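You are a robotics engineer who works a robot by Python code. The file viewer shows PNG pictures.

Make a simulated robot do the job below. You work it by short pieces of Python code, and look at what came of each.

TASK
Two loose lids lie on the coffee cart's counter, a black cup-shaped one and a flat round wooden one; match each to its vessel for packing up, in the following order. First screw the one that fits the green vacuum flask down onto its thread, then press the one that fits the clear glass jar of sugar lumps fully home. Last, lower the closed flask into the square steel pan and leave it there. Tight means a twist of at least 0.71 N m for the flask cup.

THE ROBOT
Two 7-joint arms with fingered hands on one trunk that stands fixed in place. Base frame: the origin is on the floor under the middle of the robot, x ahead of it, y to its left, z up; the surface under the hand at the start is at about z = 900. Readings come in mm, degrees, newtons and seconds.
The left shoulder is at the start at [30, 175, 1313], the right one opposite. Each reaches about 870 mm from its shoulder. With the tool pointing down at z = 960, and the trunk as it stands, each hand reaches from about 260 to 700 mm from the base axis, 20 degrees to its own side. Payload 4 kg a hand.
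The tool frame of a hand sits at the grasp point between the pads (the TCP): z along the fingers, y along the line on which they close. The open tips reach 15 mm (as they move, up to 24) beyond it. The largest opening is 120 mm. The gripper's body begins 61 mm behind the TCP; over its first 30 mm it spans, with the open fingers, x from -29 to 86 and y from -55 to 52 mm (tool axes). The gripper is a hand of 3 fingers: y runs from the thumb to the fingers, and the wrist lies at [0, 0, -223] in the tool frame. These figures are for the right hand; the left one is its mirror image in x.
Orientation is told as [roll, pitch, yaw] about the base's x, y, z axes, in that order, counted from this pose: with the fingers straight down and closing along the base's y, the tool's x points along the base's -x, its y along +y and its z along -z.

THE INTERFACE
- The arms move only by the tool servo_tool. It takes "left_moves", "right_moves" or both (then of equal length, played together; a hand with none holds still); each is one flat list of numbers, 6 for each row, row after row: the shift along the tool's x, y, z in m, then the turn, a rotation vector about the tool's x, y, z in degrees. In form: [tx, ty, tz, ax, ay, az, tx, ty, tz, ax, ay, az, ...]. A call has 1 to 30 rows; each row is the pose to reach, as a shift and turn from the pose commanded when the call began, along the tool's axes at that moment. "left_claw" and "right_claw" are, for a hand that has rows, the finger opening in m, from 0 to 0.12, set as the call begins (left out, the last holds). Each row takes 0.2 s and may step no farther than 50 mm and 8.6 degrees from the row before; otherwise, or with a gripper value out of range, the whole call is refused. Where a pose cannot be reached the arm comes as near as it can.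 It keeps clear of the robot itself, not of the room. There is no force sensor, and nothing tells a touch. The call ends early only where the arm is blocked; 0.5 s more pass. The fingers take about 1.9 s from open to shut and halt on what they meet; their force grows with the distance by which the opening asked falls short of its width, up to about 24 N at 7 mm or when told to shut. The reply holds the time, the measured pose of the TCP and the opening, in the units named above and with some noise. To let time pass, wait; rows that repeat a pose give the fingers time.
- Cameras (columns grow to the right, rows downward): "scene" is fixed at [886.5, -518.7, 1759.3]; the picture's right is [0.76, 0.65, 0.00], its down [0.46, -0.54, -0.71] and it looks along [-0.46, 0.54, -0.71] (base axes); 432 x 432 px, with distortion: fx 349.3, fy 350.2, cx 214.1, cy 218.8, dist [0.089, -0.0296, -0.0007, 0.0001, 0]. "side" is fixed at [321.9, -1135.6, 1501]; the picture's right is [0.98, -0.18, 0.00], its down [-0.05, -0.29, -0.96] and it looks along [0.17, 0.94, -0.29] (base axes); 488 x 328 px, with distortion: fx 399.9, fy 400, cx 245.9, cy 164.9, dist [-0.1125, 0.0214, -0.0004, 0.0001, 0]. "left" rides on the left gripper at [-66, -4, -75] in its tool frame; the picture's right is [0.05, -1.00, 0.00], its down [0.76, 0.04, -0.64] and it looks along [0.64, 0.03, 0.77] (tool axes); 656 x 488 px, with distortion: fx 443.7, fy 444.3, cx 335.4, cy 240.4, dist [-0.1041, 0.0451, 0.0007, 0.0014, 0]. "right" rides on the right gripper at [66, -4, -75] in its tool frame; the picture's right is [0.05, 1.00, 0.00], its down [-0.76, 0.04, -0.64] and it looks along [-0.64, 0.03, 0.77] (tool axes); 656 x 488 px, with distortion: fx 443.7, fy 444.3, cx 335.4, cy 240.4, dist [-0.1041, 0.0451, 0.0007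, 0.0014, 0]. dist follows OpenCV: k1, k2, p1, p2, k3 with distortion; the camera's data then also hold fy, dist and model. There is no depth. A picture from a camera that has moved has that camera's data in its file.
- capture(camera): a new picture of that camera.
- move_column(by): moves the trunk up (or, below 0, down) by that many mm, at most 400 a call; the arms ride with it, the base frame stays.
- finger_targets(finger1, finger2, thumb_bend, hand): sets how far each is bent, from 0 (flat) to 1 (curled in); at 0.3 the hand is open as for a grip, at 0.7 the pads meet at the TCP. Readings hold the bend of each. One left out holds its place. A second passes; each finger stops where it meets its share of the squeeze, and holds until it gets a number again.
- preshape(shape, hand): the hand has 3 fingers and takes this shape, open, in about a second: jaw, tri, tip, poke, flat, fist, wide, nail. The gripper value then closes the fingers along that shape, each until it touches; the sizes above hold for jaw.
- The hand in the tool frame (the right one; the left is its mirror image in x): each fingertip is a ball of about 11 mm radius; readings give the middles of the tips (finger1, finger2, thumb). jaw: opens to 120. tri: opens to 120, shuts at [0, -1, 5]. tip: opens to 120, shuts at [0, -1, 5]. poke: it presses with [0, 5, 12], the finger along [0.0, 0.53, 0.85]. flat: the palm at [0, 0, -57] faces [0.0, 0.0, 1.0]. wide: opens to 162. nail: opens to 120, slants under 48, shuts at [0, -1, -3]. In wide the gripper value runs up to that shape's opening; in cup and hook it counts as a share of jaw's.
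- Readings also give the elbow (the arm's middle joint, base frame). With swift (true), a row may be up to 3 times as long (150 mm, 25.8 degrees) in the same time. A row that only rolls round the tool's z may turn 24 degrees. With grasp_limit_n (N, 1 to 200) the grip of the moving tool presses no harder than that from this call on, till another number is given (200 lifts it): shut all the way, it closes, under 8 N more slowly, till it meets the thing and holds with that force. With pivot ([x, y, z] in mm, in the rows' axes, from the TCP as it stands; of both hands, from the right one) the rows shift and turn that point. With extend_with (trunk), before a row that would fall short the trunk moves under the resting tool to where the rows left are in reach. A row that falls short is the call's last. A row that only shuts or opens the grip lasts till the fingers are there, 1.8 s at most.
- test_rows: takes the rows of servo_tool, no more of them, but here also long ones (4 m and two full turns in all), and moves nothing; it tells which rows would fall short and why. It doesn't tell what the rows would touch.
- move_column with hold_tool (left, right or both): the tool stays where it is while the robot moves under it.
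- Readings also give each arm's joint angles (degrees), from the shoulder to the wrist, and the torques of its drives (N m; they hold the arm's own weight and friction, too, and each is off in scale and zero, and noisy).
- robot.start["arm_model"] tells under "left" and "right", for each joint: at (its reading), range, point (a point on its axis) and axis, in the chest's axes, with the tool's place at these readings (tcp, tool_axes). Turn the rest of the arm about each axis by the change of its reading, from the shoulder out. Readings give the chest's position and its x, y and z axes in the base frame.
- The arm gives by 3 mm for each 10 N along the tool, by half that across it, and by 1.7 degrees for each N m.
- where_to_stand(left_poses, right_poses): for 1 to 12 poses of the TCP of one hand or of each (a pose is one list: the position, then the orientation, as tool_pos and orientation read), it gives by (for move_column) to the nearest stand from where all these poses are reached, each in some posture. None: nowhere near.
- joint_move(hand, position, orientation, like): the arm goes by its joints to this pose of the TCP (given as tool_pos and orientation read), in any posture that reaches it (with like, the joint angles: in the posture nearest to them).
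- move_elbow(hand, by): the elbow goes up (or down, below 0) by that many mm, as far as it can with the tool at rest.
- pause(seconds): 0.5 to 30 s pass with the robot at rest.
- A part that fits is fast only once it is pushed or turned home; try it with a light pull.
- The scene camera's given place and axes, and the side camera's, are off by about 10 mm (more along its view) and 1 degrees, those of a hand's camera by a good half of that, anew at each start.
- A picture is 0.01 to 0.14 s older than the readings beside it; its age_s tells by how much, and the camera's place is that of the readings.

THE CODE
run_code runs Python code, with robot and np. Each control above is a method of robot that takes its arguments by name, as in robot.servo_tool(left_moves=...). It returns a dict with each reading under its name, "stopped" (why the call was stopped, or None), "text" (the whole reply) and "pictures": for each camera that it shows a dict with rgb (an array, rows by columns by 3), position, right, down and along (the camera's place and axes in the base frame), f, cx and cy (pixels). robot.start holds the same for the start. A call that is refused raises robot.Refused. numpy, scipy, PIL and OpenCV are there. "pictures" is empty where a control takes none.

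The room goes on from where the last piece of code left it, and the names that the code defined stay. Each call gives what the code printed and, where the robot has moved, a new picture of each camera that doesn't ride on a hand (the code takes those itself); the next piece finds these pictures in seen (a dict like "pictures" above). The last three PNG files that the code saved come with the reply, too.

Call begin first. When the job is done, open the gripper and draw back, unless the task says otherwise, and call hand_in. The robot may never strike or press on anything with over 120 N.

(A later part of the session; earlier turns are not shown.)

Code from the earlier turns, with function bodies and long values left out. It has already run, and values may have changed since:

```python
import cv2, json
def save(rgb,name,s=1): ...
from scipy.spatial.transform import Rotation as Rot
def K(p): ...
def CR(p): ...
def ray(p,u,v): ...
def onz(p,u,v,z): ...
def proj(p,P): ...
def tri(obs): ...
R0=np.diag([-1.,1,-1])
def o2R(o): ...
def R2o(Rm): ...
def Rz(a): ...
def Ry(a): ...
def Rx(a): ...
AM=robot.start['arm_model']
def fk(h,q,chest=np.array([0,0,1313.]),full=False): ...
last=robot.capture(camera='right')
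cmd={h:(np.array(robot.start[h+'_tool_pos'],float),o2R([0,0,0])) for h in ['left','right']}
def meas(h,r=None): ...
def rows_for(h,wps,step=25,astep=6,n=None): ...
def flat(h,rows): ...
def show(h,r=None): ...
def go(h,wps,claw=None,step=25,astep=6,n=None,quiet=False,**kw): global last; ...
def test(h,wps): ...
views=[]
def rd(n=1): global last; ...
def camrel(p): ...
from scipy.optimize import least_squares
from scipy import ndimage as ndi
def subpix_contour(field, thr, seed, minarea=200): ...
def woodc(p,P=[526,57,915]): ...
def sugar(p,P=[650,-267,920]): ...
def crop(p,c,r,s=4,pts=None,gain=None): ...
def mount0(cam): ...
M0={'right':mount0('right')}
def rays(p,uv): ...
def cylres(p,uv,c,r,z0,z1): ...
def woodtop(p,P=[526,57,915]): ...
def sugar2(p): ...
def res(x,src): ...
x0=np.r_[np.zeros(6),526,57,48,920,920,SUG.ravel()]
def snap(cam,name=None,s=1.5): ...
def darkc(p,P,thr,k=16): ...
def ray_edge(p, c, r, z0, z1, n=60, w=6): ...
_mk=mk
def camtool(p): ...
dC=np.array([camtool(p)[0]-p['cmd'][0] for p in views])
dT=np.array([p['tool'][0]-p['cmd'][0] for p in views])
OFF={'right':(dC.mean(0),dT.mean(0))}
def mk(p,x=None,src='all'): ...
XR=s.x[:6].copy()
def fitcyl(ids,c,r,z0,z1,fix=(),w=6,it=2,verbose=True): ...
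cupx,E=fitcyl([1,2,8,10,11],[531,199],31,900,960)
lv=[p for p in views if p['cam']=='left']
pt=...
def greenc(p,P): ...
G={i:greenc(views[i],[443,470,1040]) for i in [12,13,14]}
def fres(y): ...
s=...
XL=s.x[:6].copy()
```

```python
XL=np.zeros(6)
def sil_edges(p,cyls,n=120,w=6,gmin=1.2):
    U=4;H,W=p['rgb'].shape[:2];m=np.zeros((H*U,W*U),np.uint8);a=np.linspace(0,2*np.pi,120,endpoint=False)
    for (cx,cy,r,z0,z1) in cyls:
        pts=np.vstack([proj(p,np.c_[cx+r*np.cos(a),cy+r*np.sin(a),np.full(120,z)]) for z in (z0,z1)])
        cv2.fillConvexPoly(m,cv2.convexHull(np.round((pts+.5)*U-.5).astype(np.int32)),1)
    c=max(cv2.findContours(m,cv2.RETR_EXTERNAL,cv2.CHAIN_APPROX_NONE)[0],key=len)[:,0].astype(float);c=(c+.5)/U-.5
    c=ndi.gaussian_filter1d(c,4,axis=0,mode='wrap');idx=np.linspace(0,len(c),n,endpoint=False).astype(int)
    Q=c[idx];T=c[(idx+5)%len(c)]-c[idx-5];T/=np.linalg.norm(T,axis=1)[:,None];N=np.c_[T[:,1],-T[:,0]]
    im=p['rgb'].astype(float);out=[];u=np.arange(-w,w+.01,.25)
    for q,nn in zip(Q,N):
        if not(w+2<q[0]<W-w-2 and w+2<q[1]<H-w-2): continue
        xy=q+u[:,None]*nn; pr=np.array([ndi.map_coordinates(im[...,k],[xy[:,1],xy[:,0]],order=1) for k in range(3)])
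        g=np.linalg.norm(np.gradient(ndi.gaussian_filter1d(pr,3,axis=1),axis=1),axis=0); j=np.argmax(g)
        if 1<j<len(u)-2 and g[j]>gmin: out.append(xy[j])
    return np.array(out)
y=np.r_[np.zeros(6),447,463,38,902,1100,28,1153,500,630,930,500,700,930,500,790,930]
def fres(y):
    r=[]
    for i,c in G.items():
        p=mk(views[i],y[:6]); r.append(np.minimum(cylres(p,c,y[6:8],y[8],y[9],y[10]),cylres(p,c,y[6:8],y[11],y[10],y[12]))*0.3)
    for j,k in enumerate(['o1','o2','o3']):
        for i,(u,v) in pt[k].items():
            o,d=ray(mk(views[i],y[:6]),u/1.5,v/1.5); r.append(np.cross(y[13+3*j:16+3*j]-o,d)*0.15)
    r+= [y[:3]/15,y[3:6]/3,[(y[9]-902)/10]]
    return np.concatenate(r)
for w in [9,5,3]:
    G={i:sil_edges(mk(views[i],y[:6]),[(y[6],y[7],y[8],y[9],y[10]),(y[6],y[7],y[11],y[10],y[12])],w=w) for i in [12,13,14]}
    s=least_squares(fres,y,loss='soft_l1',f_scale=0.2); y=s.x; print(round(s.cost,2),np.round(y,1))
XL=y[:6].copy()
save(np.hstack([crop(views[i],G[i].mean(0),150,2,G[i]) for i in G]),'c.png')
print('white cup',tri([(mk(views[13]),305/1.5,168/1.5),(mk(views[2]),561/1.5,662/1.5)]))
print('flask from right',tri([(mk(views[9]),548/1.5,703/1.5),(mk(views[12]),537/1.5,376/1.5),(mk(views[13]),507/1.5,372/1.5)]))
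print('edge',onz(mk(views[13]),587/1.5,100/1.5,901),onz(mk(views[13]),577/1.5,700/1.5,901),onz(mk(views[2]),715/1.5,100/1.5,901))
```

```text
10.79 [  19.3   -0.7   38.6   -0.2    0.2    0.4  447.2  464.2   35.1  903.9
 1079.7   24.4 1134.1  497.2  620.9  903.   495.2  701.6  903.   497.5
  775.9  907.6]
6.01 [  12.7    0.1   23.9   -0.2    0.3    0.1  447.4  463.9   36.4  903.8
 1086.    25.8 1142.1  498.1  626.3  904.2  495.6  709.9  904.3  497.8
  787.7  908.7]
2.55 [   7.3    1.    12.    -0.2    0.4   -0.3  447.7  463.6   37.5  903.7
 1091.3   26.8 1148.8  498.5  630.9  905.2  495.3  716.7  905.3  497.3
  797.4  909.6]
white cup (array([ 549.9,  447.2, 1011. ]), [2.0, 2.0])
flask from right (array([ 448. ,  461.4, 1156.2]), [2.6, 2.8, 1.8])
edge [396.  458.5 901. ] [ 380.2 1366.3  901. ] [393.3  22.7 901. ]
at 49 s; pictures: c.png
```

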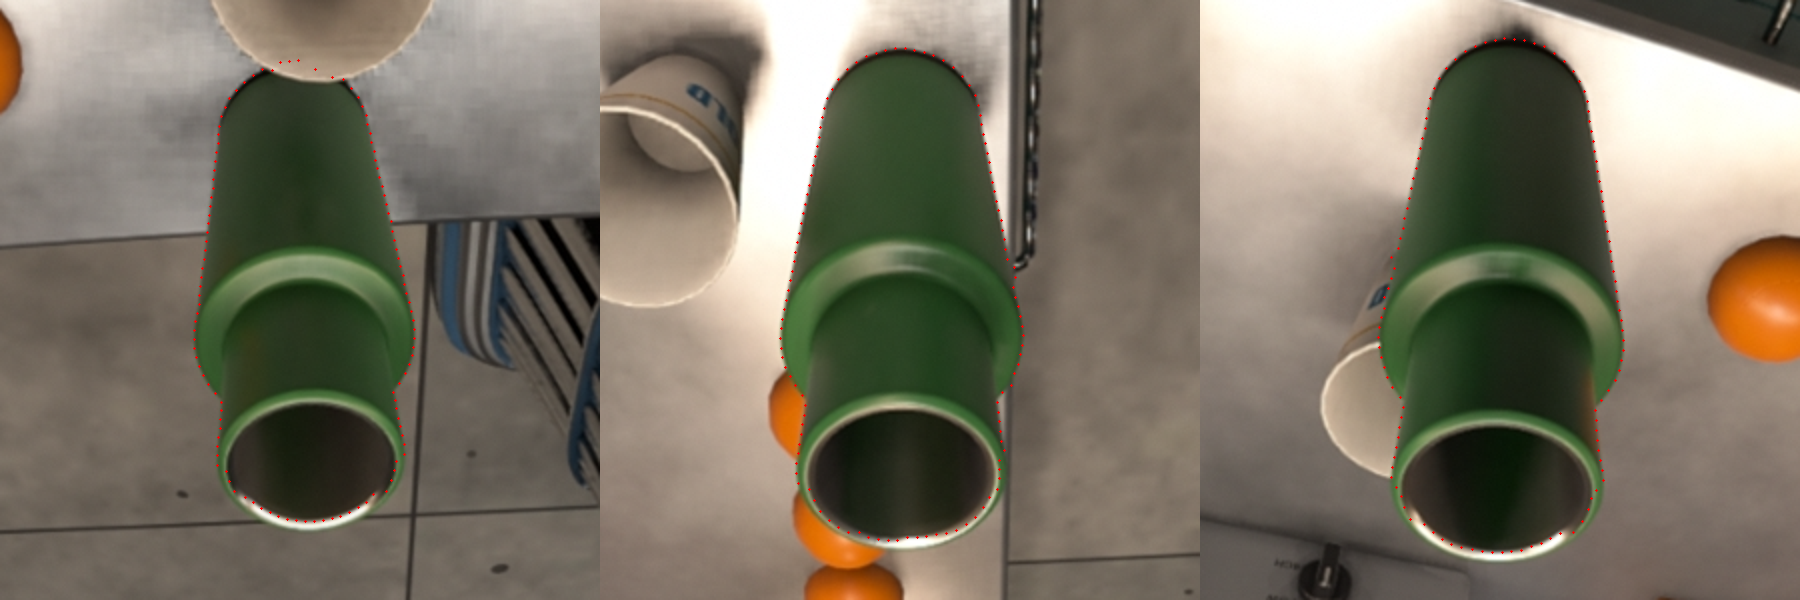

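```python
XL=np.array([2,1,2,-0.2,0.3,-0.2])
def side(a,t=0): return Rz(a)@Ry(-90+t)@R0
def ik(h,P,Rm,q0,chest=1313,wq=0.002):
    lo,hi=np.array(AM[h]['range']).T
    def f(q):
        p,r=fk(h,q,np.array([0,0,chest])); return np.r_[(p-P)/5,Rot.from_matrix(r@Rm.T).as_rotvec(degrees=True),(q-q0)*wq]
    s=least_squares(f,np.clip(q0,lo+1,hi-1),bounds=(lo,hi)); return s.x,np.linalg.norm(s.fun[:6])
def sols(h,P,Rm,chest=1313,n=25):
    lo,hi=np.array(AM[h]['range']).T; rng=np.random.default_rng(0); out=[]
    for k in range(n):
        q,e=ik(h,np.array(P,float),Rm,lo+(hi-lo)*(0.15+0.7*rng.random(7)),chest)
        if e<0.2: out.append((np.min(np.minimum(q-lo,hi-q)),q,fk(h,q,np.array([0,0,chest]),True)[2][3]))
    out.sort(key=lambda z:-z[0]); return out
for P,a,t in [([447,463,1000],20,0),([447,463,1000],20,20),([470,215,1000],-40,0),([470,215,1000],-40,20),([703,112,1055],-20,0),([703,112,1055],-20,20)]:
    print(P,a,t)
    for m,q,e in sols('left',P,side(a,t),n=12)[:4]: print('  ',round(m),np.round(q),np.round(e))
r=robot.test_rows(left_moves=flat('left',[(np.array([380,400,1280.]),o2R([0,0,-70])),(np.array([420,440,1280.]),side(20,60)),(np.array([420,450,1230.]),side(20,15)),(np.array([447,463,1000.]),side(20,15)),(np.array([447,463,1030.]),side(20,15)),(np.array([470,215,1030.]),side(-40,15))]));print(r['text'])
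```

```text
[447, 463, 1000] 20 0
   38 [ 83.  76.  30. 109. -54. -75.  52.] [  89.  498. 1247.]
   34 [  77.   73.   23.  109.  130.   80. -124.] [ 118.  494. 1264.]
   23 [ 60.  69.   5. 109. -40. -92.  69.] [ 192.  467. 1295.]
   21 [105.  97.  56. 109. -66. -46.  34.] [ -26.  459. 1144.]
[447, 463, 1000] 20 20
   28 [ 33.  59. -21. 119. -22. -81.  89.] [ 276.  390. 1384.]
   28 [ 58.  57.   6. 119. -29. -71.  69.] [ 192.  462. 1372.]
   28 [ 76.  61.  26. 119. -31. -62.  52.] [ 121.  496. 1337.]
   28 [ 91.  71.  45. 119. -31. -53.  33.] [  48.  508. 1279.]
[470, 215, 1000] -40 0
   43 [ 55.  72.  10. 104. -92. -68.  79.] [ 223.  447. 1286.]
   43 [ 59.  73.  15. 104. -95. -63.  79.] [ 206.  457. 1278.]
   43 [ 57.  73.  12. 104. -93. -66.  79.] [ 215.  452. 1283.]
   43 [ 51.  72.   6. 104. -89. -72.  79.] [ 239.  436. 1293.]
[470, 215, 1000] -40 20
   32 [  60.   63.   22.  115.   95.   38. -105.] [ 194.  465. 1339.]
   32 [ 47.  60.   7. 115. -79. -51.  77.] [ 239.  430. 1366.]
   32 [ 38.  59.  -3. 115. -76. -59.  80.] [ 267.  401. 1378.]
   32 [ 50.  60.  10. 115. -80. -48.  77.] [ 230.  438. 1362.]
[703, 112, 1055] -20 0
   40 [ 15.  78.   4.  82. -37. -64.  80.] [ 351.  268. 1318.]
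   39 [ 25.  79.  18.  82. -43. -58.  71.] [ 337.  305. 1295.]
   34 [ 35.  84.  33.  82. -50. -49.  61.] [ 316.  339. 1258.]
   33 [  33.   83.   30.   82.  131.   51. -117.] [ 320.  334. 1265.]
[703, 112, 1055] -20 20
   51 [  5.  67.  -5.  88. -28. -43.  86.] [ 349.  235. 1392.]
   46 [ 28.  72.  29.  88. -23. -32.  50.] [ 325.  332. 1333.]
   46 [ 29.  72.  29.  88. -23. -32.  50.] [ 325.  332. 1332.]
   41 [ 35.  77.  40.  88. -18. -29.  34.] [ 312.  354. 1300.]
every row is in reach
left fingertips at the last pose, as now bent (base frame): [[522.0, 263.0, 1043.0], [516.0, 268.0, 1014.0], [426.0, 157.0, 1030.0]]
at 49 s; pictures: scene, side
```

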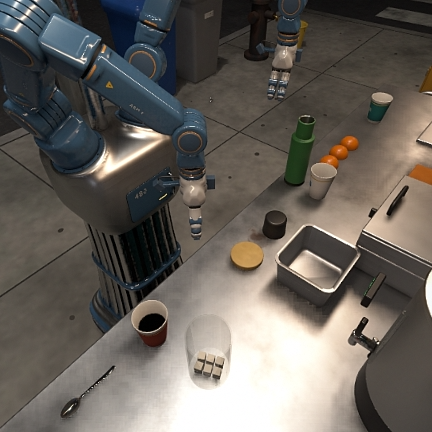

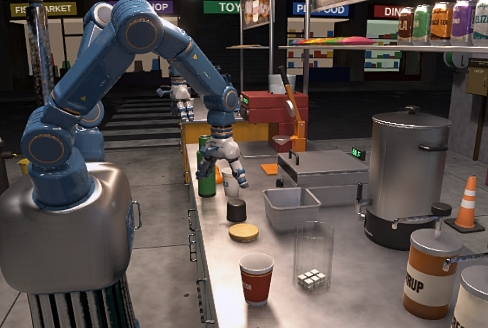

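```python
wps=[([340,500,1290],o2R([0,0,-80])),([335,550,1290],o2R([0,0,0])),([330,550,1200],side(0,45)),([330,530,1100],side(0,0)),([340,465,1010],side(0,0))]
test('left',wps)
go('left',wps)
p=snap('left','l4.png')
```

```text
every row is in reach
left fingertips at the last pose, as now bent (base frame): [[345.0, 535.0, 1025.0], [345.0, 535.0, 995.0], [343.0, 392.0, 1010.0]]
left t 60.0 pos [ 341.5  463.3 1007.5] ori [-162.9, -89.9, 162.9] w 119.9 err [ 1.5 -1.7 -2.5] rot [-0.03, -0.1, 0.0] q [81.3, 64.6, 5.3, 109.1, 100.4, 84.3, -104.6] tau [-1.7, -22.15, 3.57, 1.19, -0.55, 0.87, 0.03] stop None
at 60 s; pictures: scene, side, l4.png
```

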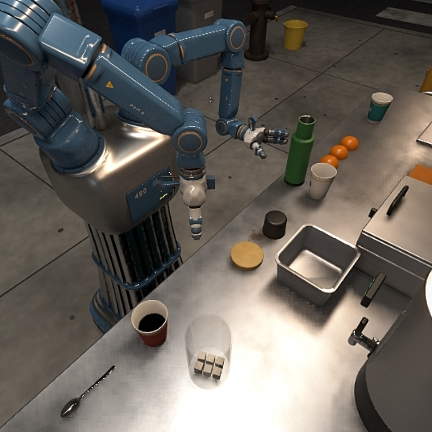

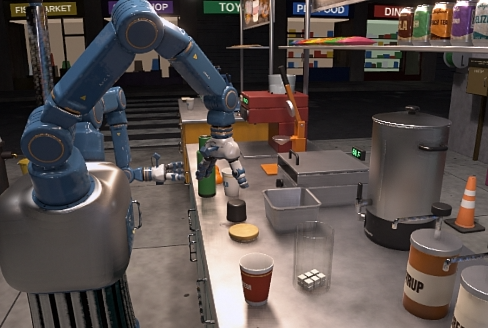

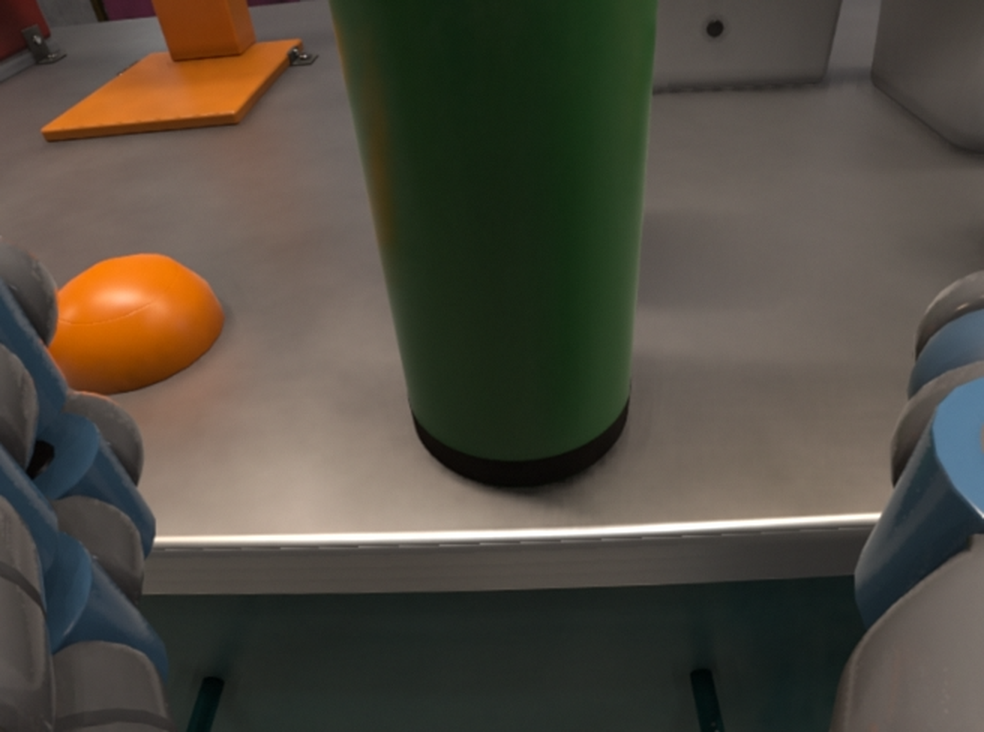

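```python
p=views[-1]
for w in [12,4]:
    x=np.array([447.5,463,38.5,902,1097]) if w==12 else x
    e=sil_edges(mk(p),[x],n=400,w=w)
    s=least_squares(lambda y:cylres(mk(p),e,y[:2],y[2],902,1097),x[:3],loss='soft_l1',f_scale=0.3); x[:3]=s.x; print(x,len(e),np.median(abs(s.fun)))
wps=[([430,60,1130],o2R([0,0,95])),([400,150,1060],Rx(35)@o2R([0,0,110]))]
test('right',wps)
```

```text
[ 443.8  465.2   38.5  902.  1097. ] 295 0.3153103702586435
[ 444.2  465.2   38.5  902.  1097. ] 303 0.28041679328382685
every row is in reach
right fingertips at the last pose, as now bent (base frame): [[338.0, 122.0, 1034.0], [328.0, 145.0, 1050.0], [467.0, 172.0, 1071.0]]
at 60 s; pictures: scene, side
```

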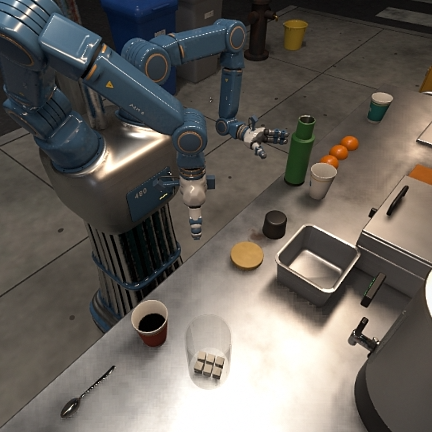

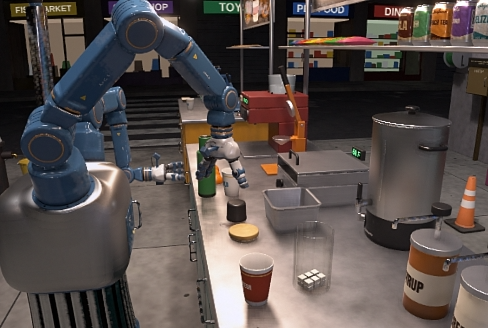

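```python
save(np.hstack([crop(seen['side'],(170,165),65,6),crop(seen['scene'],(230,165),65,6)]),'c.png')
```

```text
at 60 s; pictures: c.png
```

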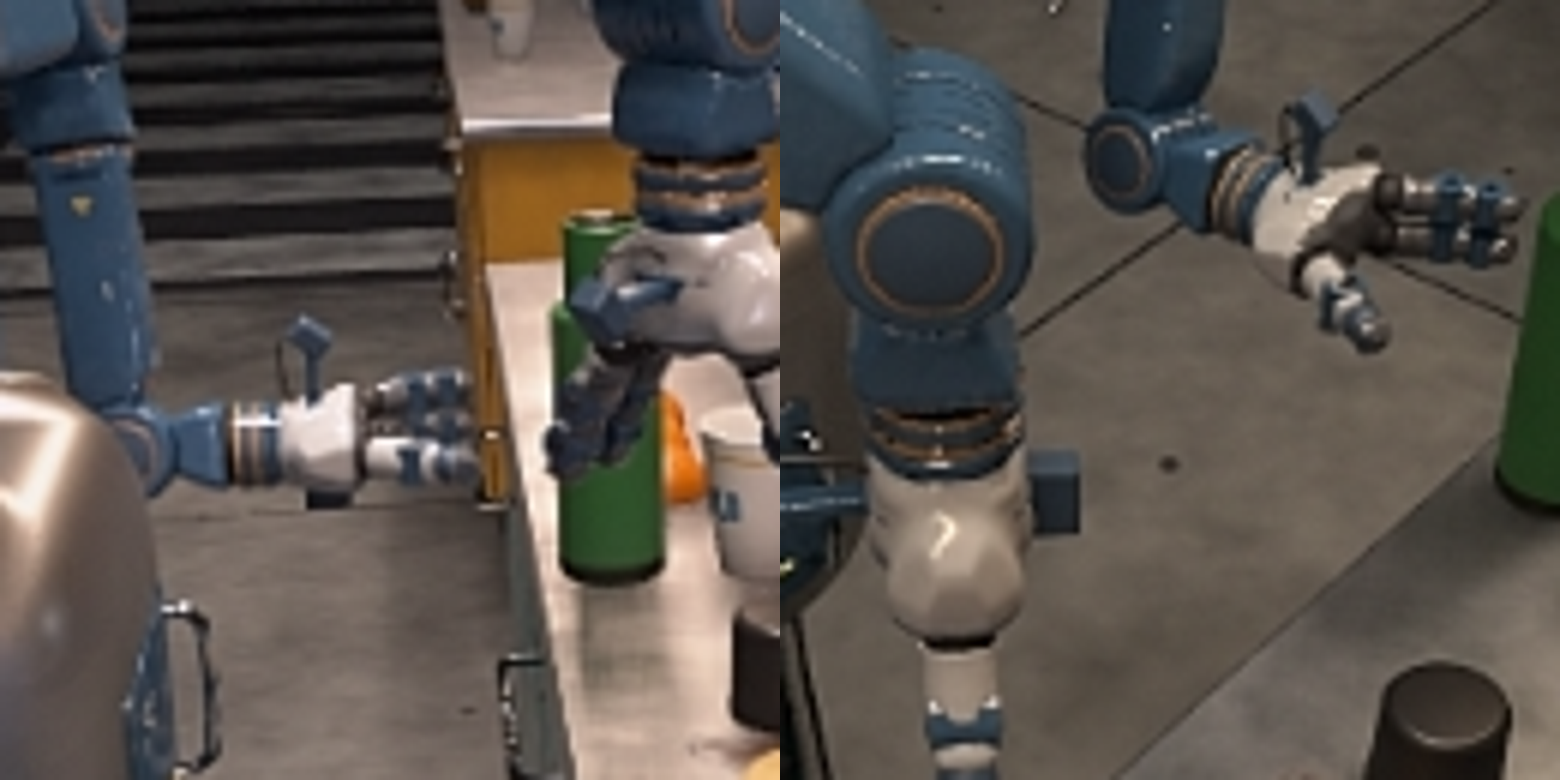

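```python
def hold(h,claw=None,n=3,**kw): return go(h,[cmd[h]],claw=claw,n=n,**kw)
def fing(h): print(h,'w',last[h+'_width'],'bend',last[h+'_bend'],'tips',last[h+'_fingertips'])
go('left',([449,465.5,1005],side(0)),step=12)
snap('left','l5.png')
hold('left',88,n=4); fing('left')
hold('left',0,n=8,grasp_limit_n=6); fing('left')
snap('left','l6.png')
```

```text
left t 62.4 pos [ 447.6  464.2 1004.3] ori [-122.8, -89.9, 122.8] w 119.9 err [-1.4 -1.3 -0.7] rot [-0.08, -0.05, 0.0] q [72.0, 67.5, 11.5, 100.0, 110.1, 75.5, -101.7] tau [-2.68, -23.19, 6.0, -0.16, -0.36, 0.88, -0.01] stop None
left t 64.5 pos [ 447.8  464.2 1004.1] ori [-129.4, -89.9, 129.5] w 87.4 err [-1.2 -1.3 -0.9] rot [-0.08, -0.06, 0.1] q [72.0, 67.5, 11.5, 99.9, 110.2, 75.5, -101.7] tau [-2.8, -22.59, 5.58, -0.73, -0.48, 0.91, 0.02] stop None
left w 87.4 bend [0.41, 0.41, 0.4] tips [[-15.4, 53.9, 5.2], [14.4, 52.7, 5.2], [-0.4, -55.5, 3.7]]
left t 67.3 pos [ 448.   464.4 1004. ] ori [-126.4, -89.9, 126.5] w 69.2 err [-1.  -1.1 -1. ] rot [-0.08, -0.06, 0.1] q [72.0, 67.5, 11.5, 99.9, 110.2, 75.5, -101.7] tau [-2.85, -22.3, 5.57, -0.09, -0.72, 0.91, 0.03] stop None
left w 69.2 bend [0.47, 0.47, 0.47] tips [[-16.1, 45.4, 4.9], [15.2, 44.8, 5.2], [0.9, -47.1, 4.3]]
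at 67 s; pictures: scene, side, l5.png, l6.png
```

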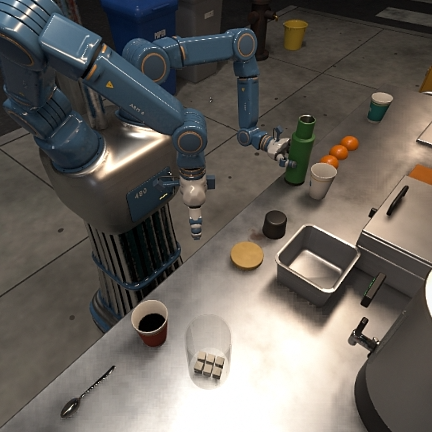

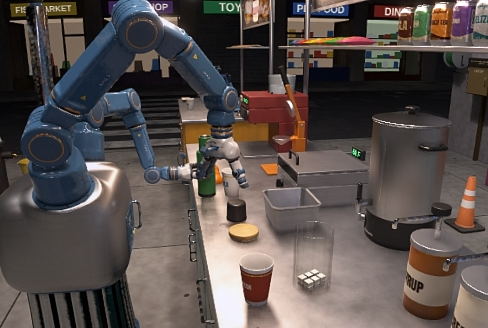

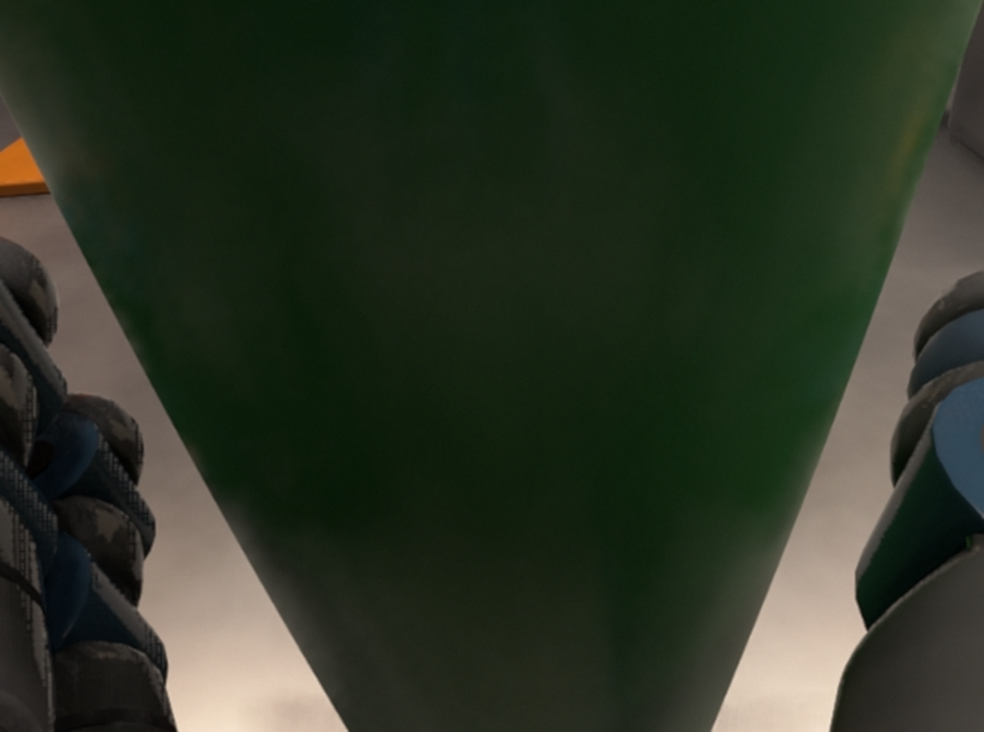

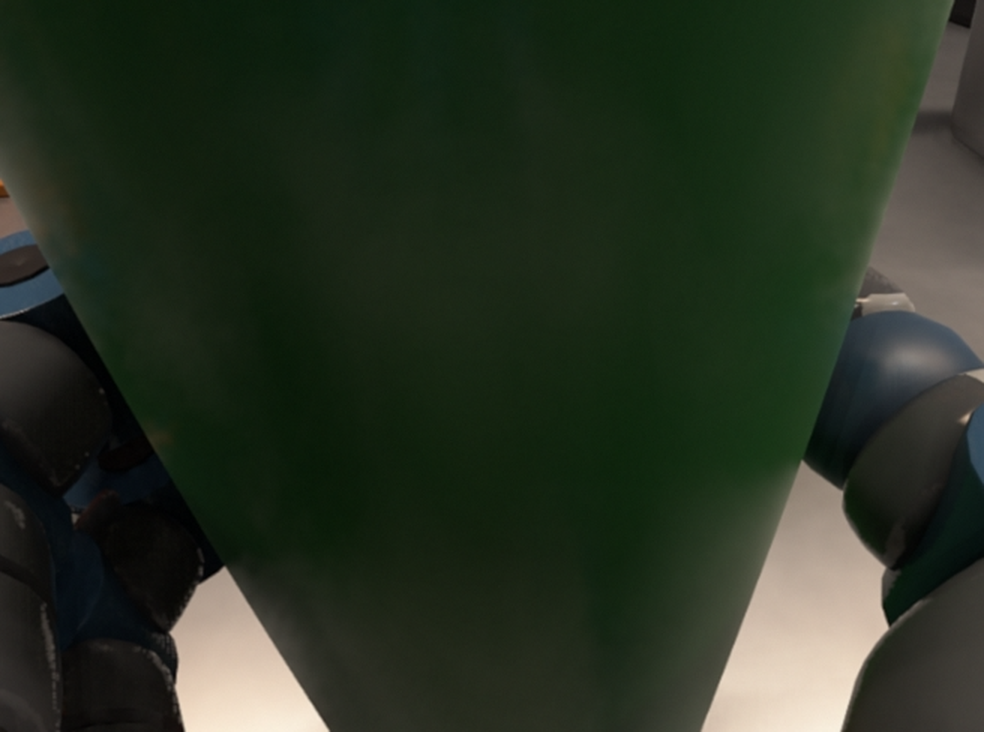

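```python
def intool(p):
    q=dict(p); q['cmd']=(np.zeros(3),np.eye(3)); return _mk(q,XL if p['cam']=='left' else XR,'cmd')
def flask_in_left(p,r=38.5,guess=None):
    q=intool(p); im=p['rgb'].astype(float); g=ndi.gaussian_filter(im,(1,1,0)); pts=[]
    L=np.array(guess[0])/1.5;Rr=np.array(guess[1])/1.5
    for ln in (L,Rr):
        for v in np.arange(ln[0][1],ln[1][1],6):
            u=np.interp(v,ln[:,1],ln[:,0]); u0=int(max(1,u-12));u1=int(min(654,u+12))
            d=np.linalg.norm(g[int(v),u0+1:u1+1]-g[int(v),u0-1:u1-1],axis=1)
            if d.max()>12: pts.append((u0+np.argmax(d),int(v)))
    o,d=rays(q,pts)
    def f(y):
        a=np.array([1,y[2],y[3]]);n=np.cross(d,a);n/=np.linalg.norm(n,axis=1)[:,None]
        return np.abs(n@(np.array([0,y[0],y[1]])-o))-r
    s=least_squares(f,[0,-4,0,0],loss='soft_l1',f_scale=0.2); print('y,z',s.x[:2],'tilt deg',np.degrees(s.x[2:]),'res',np.median(abs(s.fun)).round(2),len(pts))
flask_in_left(views[-2],guess=([(15,120),(345,725)],[(975,15),(714,725)]))
flask_in_left(views[-1],guess=([(15,200),(325,725)],[(945,15),(703,725)]))
save(np.hstack([crop(seen['side'],(195,165),45,8),crop(seen['scene'],(295,150),45,8)]),'c.png')
```

```text
y,z [-0.7 -7.2] tilt deg [-0.6  0.2] res 0.04 143
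y,z [ 1.7 -8.1] tilt deg [-0.7  0.2] res 0.05 131
at 67 s; pictures: c.png
```

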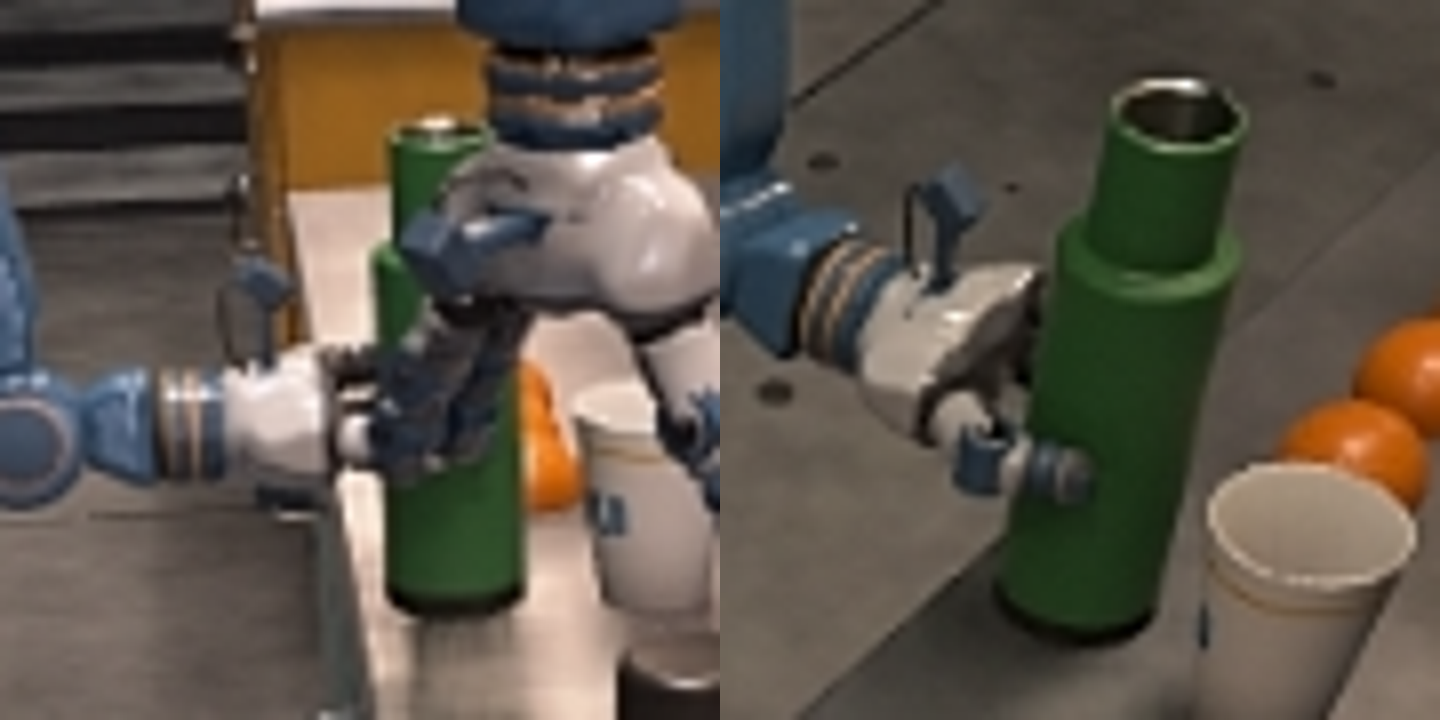

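```python
hold('left',0,n=5,grasp_limit_n=200); fing('left')
p=snap('left'); flask_in_left(p,guess=([(15,200),(325,725)],[(945,15),(703,725)]))
go('right',[([480,100,1100],o2R([0,0,10])),([531,197.5,1030],o2R([0,0,0]))],claw=105)
p=snap('right','r12.png')
e=sil_edges(mk(p),[cupx],n=100,w=8); s=least_squares(lambda y:cylres(mk(p),e,y[:2],y[2],cupx[3],cupx[4]),cupx[:3],loss='soft_l1',f_scale=0.3); print(s.x,len(e))
save(crop(p,e.mean(0),180,2,e),'c.png')
```

```text
left t 68.4 pos [ 448.8  466.8 1005.3] ori [-124.7, -89.9, 124.8] w 65.9 err [-0.2  1.3  0.3] rot [-0.08, -0.06, 0.1] q [72.0, 67.6, 11.5, 99.9, 110.2, 75.5, -101.7] tau [-2.27, -23.05, 5.28, -0.74, -0.28, 0.95, 0.02] stop None
left w 65.9 bend [0.48, 0.48, 0.48] tips [[-15.1, 43.8, 4.7], [14.8, 44.0, 5.0], [-0.9, -44.9, 2.7]]
y,z [ 2.1 -9. ] tilt deg [-0.6  0. ] res 0.05 109
right t 71.7 pos [ 532.2  198.6 1033.1] ori [0.2, 0.0, 0.1] w 105.7 err [1.2 1.1 3.1] rot [0.2, 0.0, 0.1] q [-31.2, 88.0, 6.3, 39.8, -25.5, 65.6, -44.5] tau [-3.38, -15.25, 2.29, -5.31, 0.01, -0.03, -0.17] stop None
[529.6 199.   34.4] 63
at 72 s; pictures: scene, side, r12.png, c.png
```

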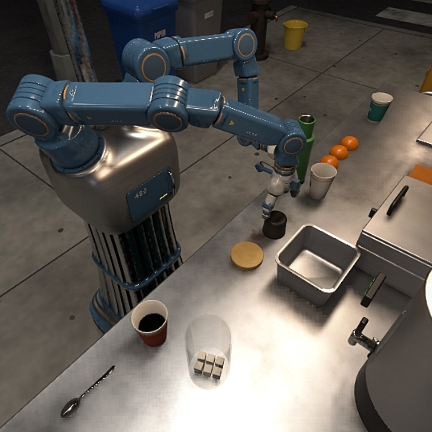

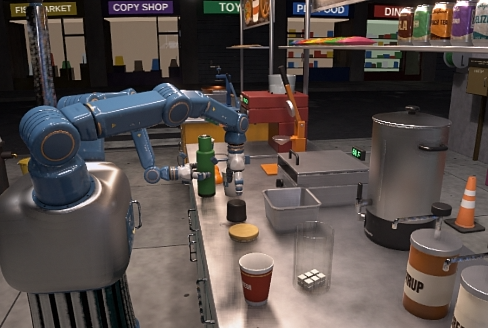

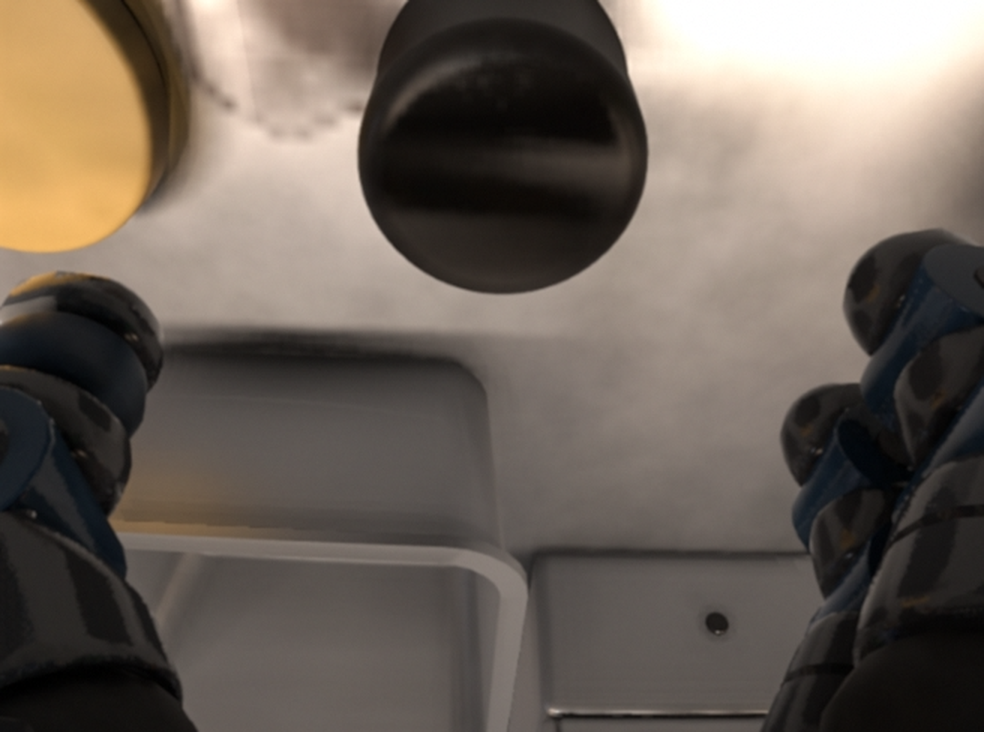

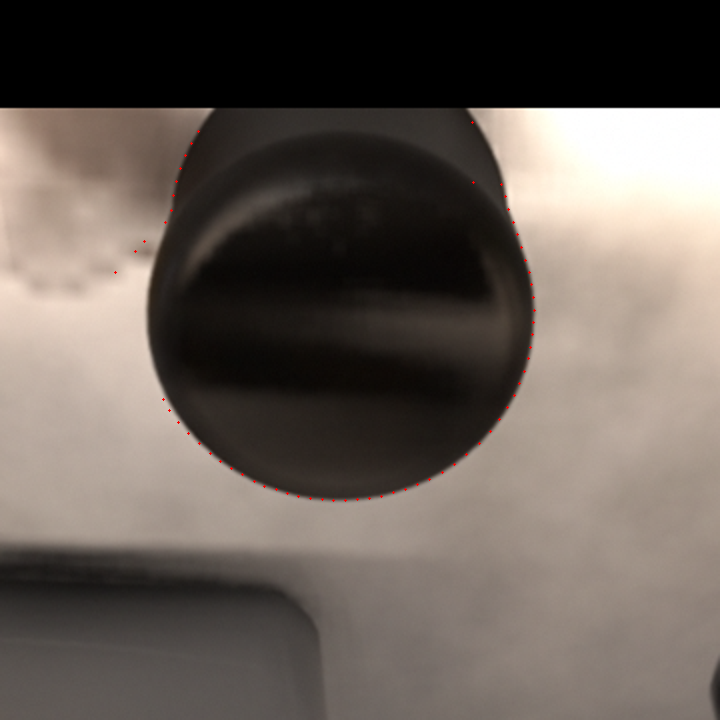

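```python
go('left',(cmd['left'][0]+[-5,0,25],side(0)),step=6); fing('left')
p=snap('left'); flask_in_left(p,guess=([(15,200),(325,725)],[(945,15),(703,725)]))
last=robot.move_column(by=-70,hold_tool='both'); print(last['text'])
show('left');show('right')
```

```text
left t 73.2 pos [ 444.2  463.7 1030. ] ori [-110.3, -89.8, 110.4] w 65.6 err [ 0.2 -1.8  0. ] rot [-0.19, -0.07, 0.1] q [72.4, 63.3, 11.9, 104.7, 110.9, 75.6, -102.3] tau [-2.88, -24.37, 7.29, -1.15, -0.78, 1.52, 0.02] stop None
left w 65.6 bend [0.48, 0.48, 0.48] tips [[-15.1, 43.8, 4.7], [15.0, 44.0, 5.3], [-0.9, -44.9, 2.7]]
y,z [ 2.  -9.1] tilt deg [-1.1  0.3] res 0.06 96
clock: 75.0
left_tool_pos: [444.6, 463.4, 1030.5]
left_orientation: [-118.8, -89.9, 118.9]
left_width: 65.5
left_shape: jaw
left_bend: [0.48, 0.48, 0.48]
left_fingertips: [[-14.6, 42.8, 4.2], [14.3, 43.7, 5.3], [-0.9, -44.9, 2.7]]
left_joint angles: [72.9, 51.3, 14.3, 114.7, 113.5, 73.8, -101.1]
left_joint torques: [-2.92, -23.65, 7.11, -1.84, -0.71, 1.54, -0.03]
left_elbow: [120.5, 489.2, 1320.7]
right_tool_pos: [530.8, 198.0, 1031.6]
right_orientation: [0.1, 0.1, 0.1]
right_width: 105.7
right_shape: jaw
right_bend: [0.35, 0.35, 0.35]
right_fingertips: [[14.7, 62.4, 5.8], [-15.4, 63.4, 4.8], [0.0, -64.0, 4.7]]
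right_joint angles: [-33.4, 80.8, 5.3, 41.6, -22.7, 71.1, -45.2]
right_joint torques: [-3.04, -14.72, 2.28, -5.91, 0.09, 0.03, -0.25]
right_elbow: [305.1, -9.3, 1323.0]
trunk travel left (down, up): [-305.0, 235.0]
chest position: [0.9, -0.6, 1243.3]
chest axes: [[1.0, 0.0, -0.0005], [0.0, 1.0, -0.0003], [0.0005, 0.0003, 1.0]]
left t 75.0 pos [ 444.6  463.4 1030.5] ori [-118.8, -89.9, 118.9] w 65.5 err [ 0.6 -2.1  0.5] rot [-0.09, -0.05, 0.1] q [72.9, 51.3, 14.3, 114.7, 113.5, 73.8, -101.1] tau [-2.92, -23.65, 7.11, -1.84, -0.71, 1.54, -0.03] stop None
right t 75.0 pos [ 530.8  198.  1031.6] ori [0.1, 0.1, 0.1] w 105.7 err [-0.2  0.5  1.6] rot [0.1, 0.1, 0.1] q [-33.4, 80.8, 5.3, 41.6, -22.7, 71.1, -45.2] tau [-3.04, -14.72, 2.28, -5.91, 0.09, 0.03, -0.25] stop None
at 75 s; pictures: scene, side
```

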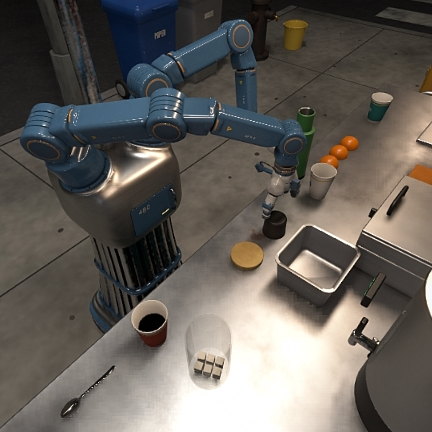

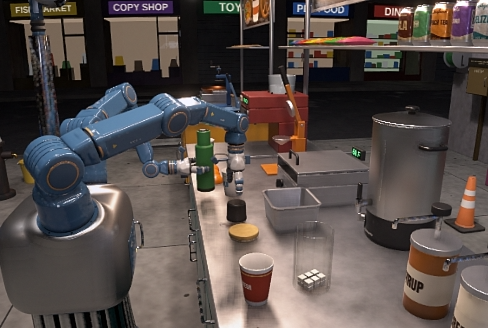

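```python
go('right',([530,198,943],o2R([0,0,0])),step=12)
snap('right','r13.png')
hold('right',80,n=4);fing('right')
hold('right',0,n=8,grasp_limit_n=6);fing('right')
hold('right',0,n=5,grasp_limit_n=200);fing('right')
snap('right','r14.png')
```

```text
right t 77.0 pos [530.3 199.5 944.8] ori [0.1, 0.1, 0.1] w 105.7 err [0.3 1.5 1.8] rot [0.1, 0.1, 0.1] q [-31.7, 89.8, 4.3, 38.7, -23.5, 64.6, -45.2] tau [-3.42, -15.35, 2.65, -5.18, 0.02, 0.02, -0.15] stop None
right t 78.7 pos [529.6 198.4 947.3] ori [0.1, 0.1, 0.1] w 81.6 err [-0.4  0.4  4.3] rot [0.1, 0.1, 0.1] q [-31.7, 89.7, 4.3, 38.8, -23.5, 64.5, -45.2] tau [-3.28, -14.91, 2.41, -5.17, 0.1, 0.04, -0.19] stop None
right w 81.6 bend [0.43, 0.43, 0.43] tips [[13.9, 50.2, 5.1], [-15.0, 49.1, 5.3], [-0.1, -52.0, 3.9]]
right t 81.3 pos [529.6 198.4 947.1] ori [0.1, 0.1, 0.1] w 66.4 err [-0.4  0.4  4.1] rot [0.1, 0.1, 0.1] q [-31.7, 89.7, 4.3, 38.8, -23.5, 64.5, -45.2] tau [-3.37, -15.04, 2.48, -5.56, 0.01, 0.07, -0.19] stop None
right w 66.4 bend [0.48, 0.48, 0.48] tips [[15.0, 43.4, 5.3], [-15.0, 43.8, 5.6], [0.2, -45.3, 3.6]]
right t 82.4 pos [529.6 198.4 947.1] ori [0.1, 0.1, 0.1] w 63.8 err [-0.4  0.4  4.1] rot [0.1, 0.1, 0.1] q [-31.7, 89.7, 4.3, 38.8, -23.5, 64.5, -45.2] tau [-3.65, -14.97, 2.59, -5.42, 0.06, 0.07, -0.23] stop None
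right w 63.8 bend [0.49, 0.48, 0.49] tips [[16.0, 42.0, 5.6], [-15.0, 42.5, 5.2], [0.3, -44.6, 2.2]]
at 82 s; pictures: scene, side, r13.png, r14.png
```

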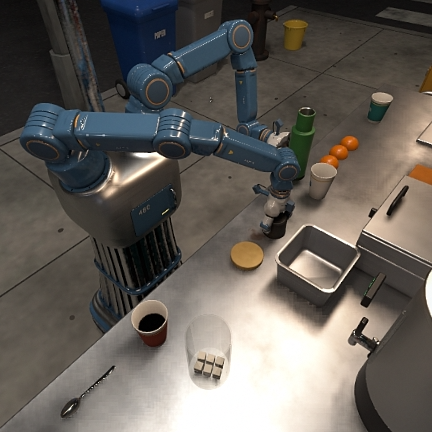

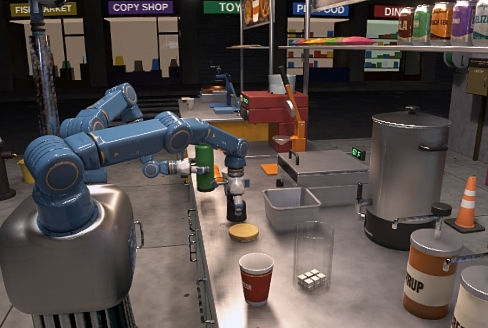

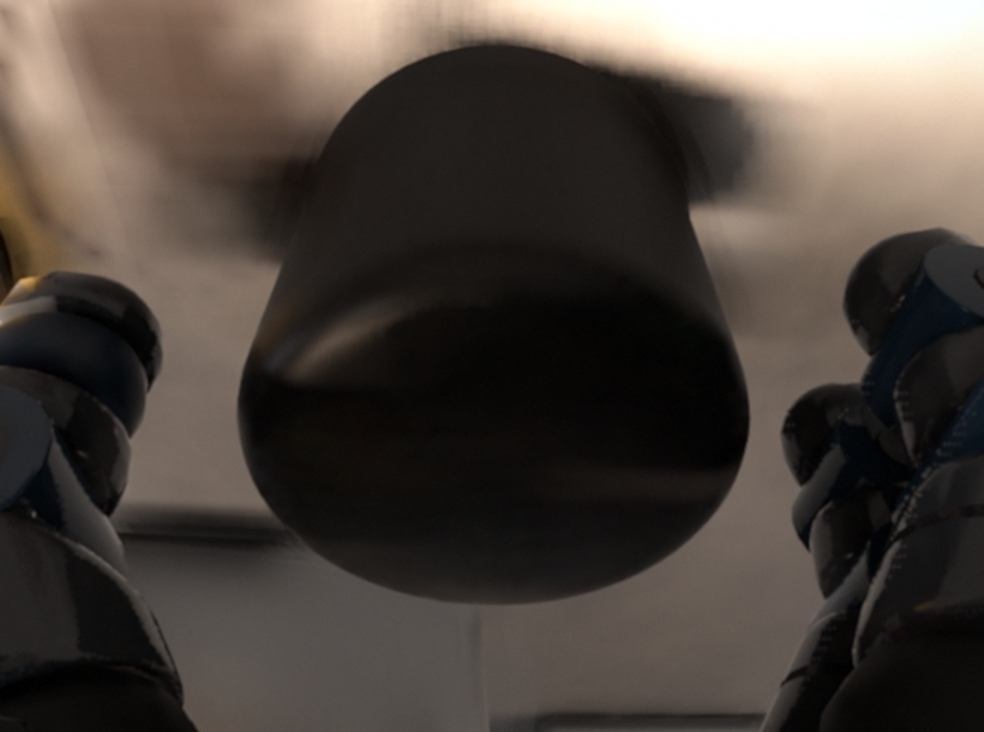

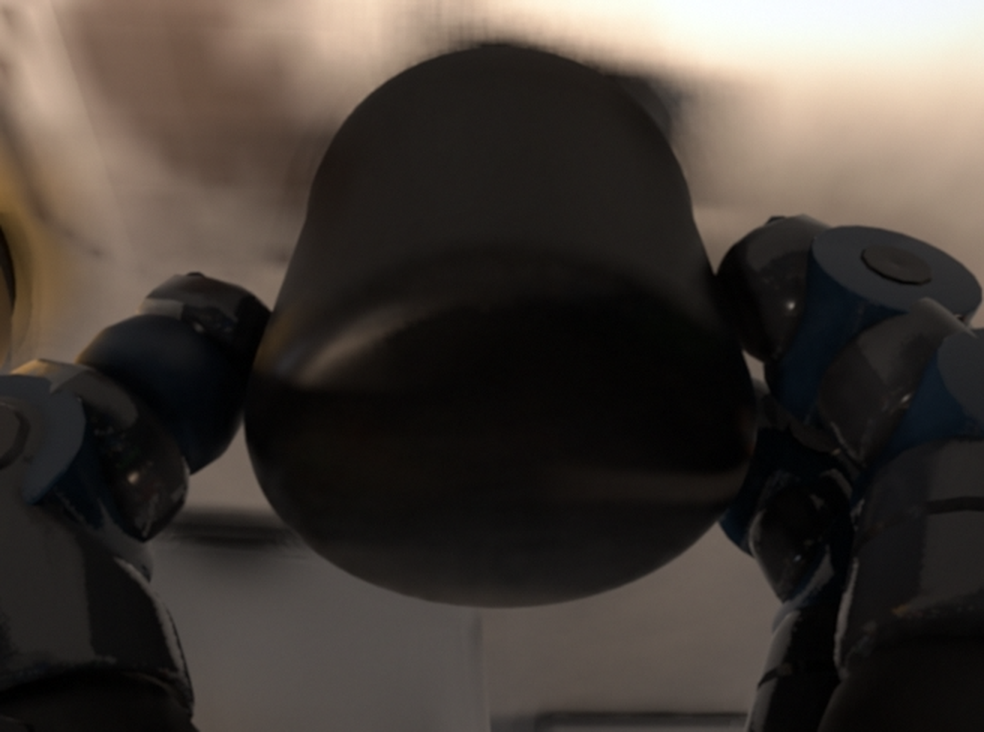

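```python
go('right',([530,198,975],o2R([0,0,0])),step=8,quiet=True)
go('right',[([510,150,1100],o2R([0,0,0])),([480,-20,1230],o2R([0,0,30]))]);fing('right')
pc=snap('right','r15.png')
def cone_res(q,uv,y,prof):
    # y: x,y of axis at z=0, tilt x, tilt y, z shift ; prof: list of (z,r)
    o,d=rays(q,uv); Rm=Rot.from_rotvec([-y[3],y[2],0]).as_matrix(); o=Rm.T@(o-np.array([y[0],y[1],y[4]])); d=d@Rm
    zz=prof[:,0]; Pt=o[None,None,:2]+d[:,None,:2]*((zz[None,:]-o[2])/d[:,2:3])[:,:,None]
    return (np.linalg.norm(Pt,axis=2)-prof[None,:,1]).min(1)
def cup_prof(r,rb,H,hb,fil):
    a=np.linspace(0,np.pi/2,12); top=np.c_[fil-fil*np.cos(a),r-fil+fil*np.sin(a)]
    return np.vstack([top,np.c_[np.linspace(fil,H-hb,50),np.full(50,r)],np.c_[np.linspace(H-hb,H,20),np.full(20,rb)]])
def edges_from(q,guess,w=8,gmin=1.0):
    c=np.array(guess,float); T=np.gradient(c,axis=0);T/=np.linalg.norm(T,axis=1)[:,None];N=np.c_[T[:,1],-T[:,0]]
    im=q['rgb'].astype(float);out=[];u=np.arange(-w,w+.01,.25);H,W=im.shape[:2]
    for qq,nn in zip(c,N):
        if not(2<qq[0]<W-3 and 2<qq[1]<H-3): continue
        xy=qq+u[:,None]*nn; pr=np.array([ndi.map_coordinates(im[...,k],[xy[:,1],xy[:,0]],order=1,mode='nearest') for k in range(3)])
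        g=np.linalg.norm(np.gradient(ndi.gaussian_filter1d(pr,3,axis=1),axis=1),axis=0); j=np.argmax(g)
        if 1<j<len(u)-2 and g[j]>gmin: out.append(xy[j])
    return np.array(out)
def cup_edges(p,w=12):
    q=intool(p); e=sil_edges(q,[(0,0,34.3,-19,44)],n=200,w=w,gmin=1.5)
    return e[(e[:,1]<175)|((e[:,1]>345))]
e=cup_edges(pc); q=intool(pc)
f=lambda y:np.r_[cone_res(q,e,[y[0],y[1],y[2],y[3],y[4]],cup_prof(y[5],y[6],y[7],y[8],y[9])),(y[5]-34.2)*2,(y[7]-66.5)*.5,(y[9]-6)*.2,(y[8]-8)*.1,y[2]*20,y[3]*5]
s=least_squares(f,[0,0,0,0,-22,34.2,35,66.5,8,6],loss='soft_l1',f_scale=0.15); print(np.round(s.x,2).tolist(),np.degrees(s.x[2:4]),np.median(abs(s.fun)))
save(crop(pc,(330,220),220,2,e),'c.png')
```

```text
right t 87.2 pos [ 478.7  -18.2 1233. ] ori [0.1, 0.2, 29.8] w 63.8 err [-1.3  1.8  3. ] rot [-0.01, 0.22, -0.2] q [-17.6, 33.5, 12.4, 85.0, -25.2, 74.1, -81.6] tau [-2.82, -10.34, 3.3, -5.68, 0.02, 0.07, -0.22] stop None
right w 63.8 bend [0.49, 0.48, 0.49] tips [[15.0, 42.5, 5.0], [-15.0, 42.5, 5.2], [0.3, -44.6, 2.2]]
[1.01, 2.75, -0.0, -0.01, -24.91, 34.21, 36.09, 63.45, 7.91, 9.83] [-0.  -0.9] 0.06363316327455593
at 87 s; pictures: scene, side, r15.png, c.png
```

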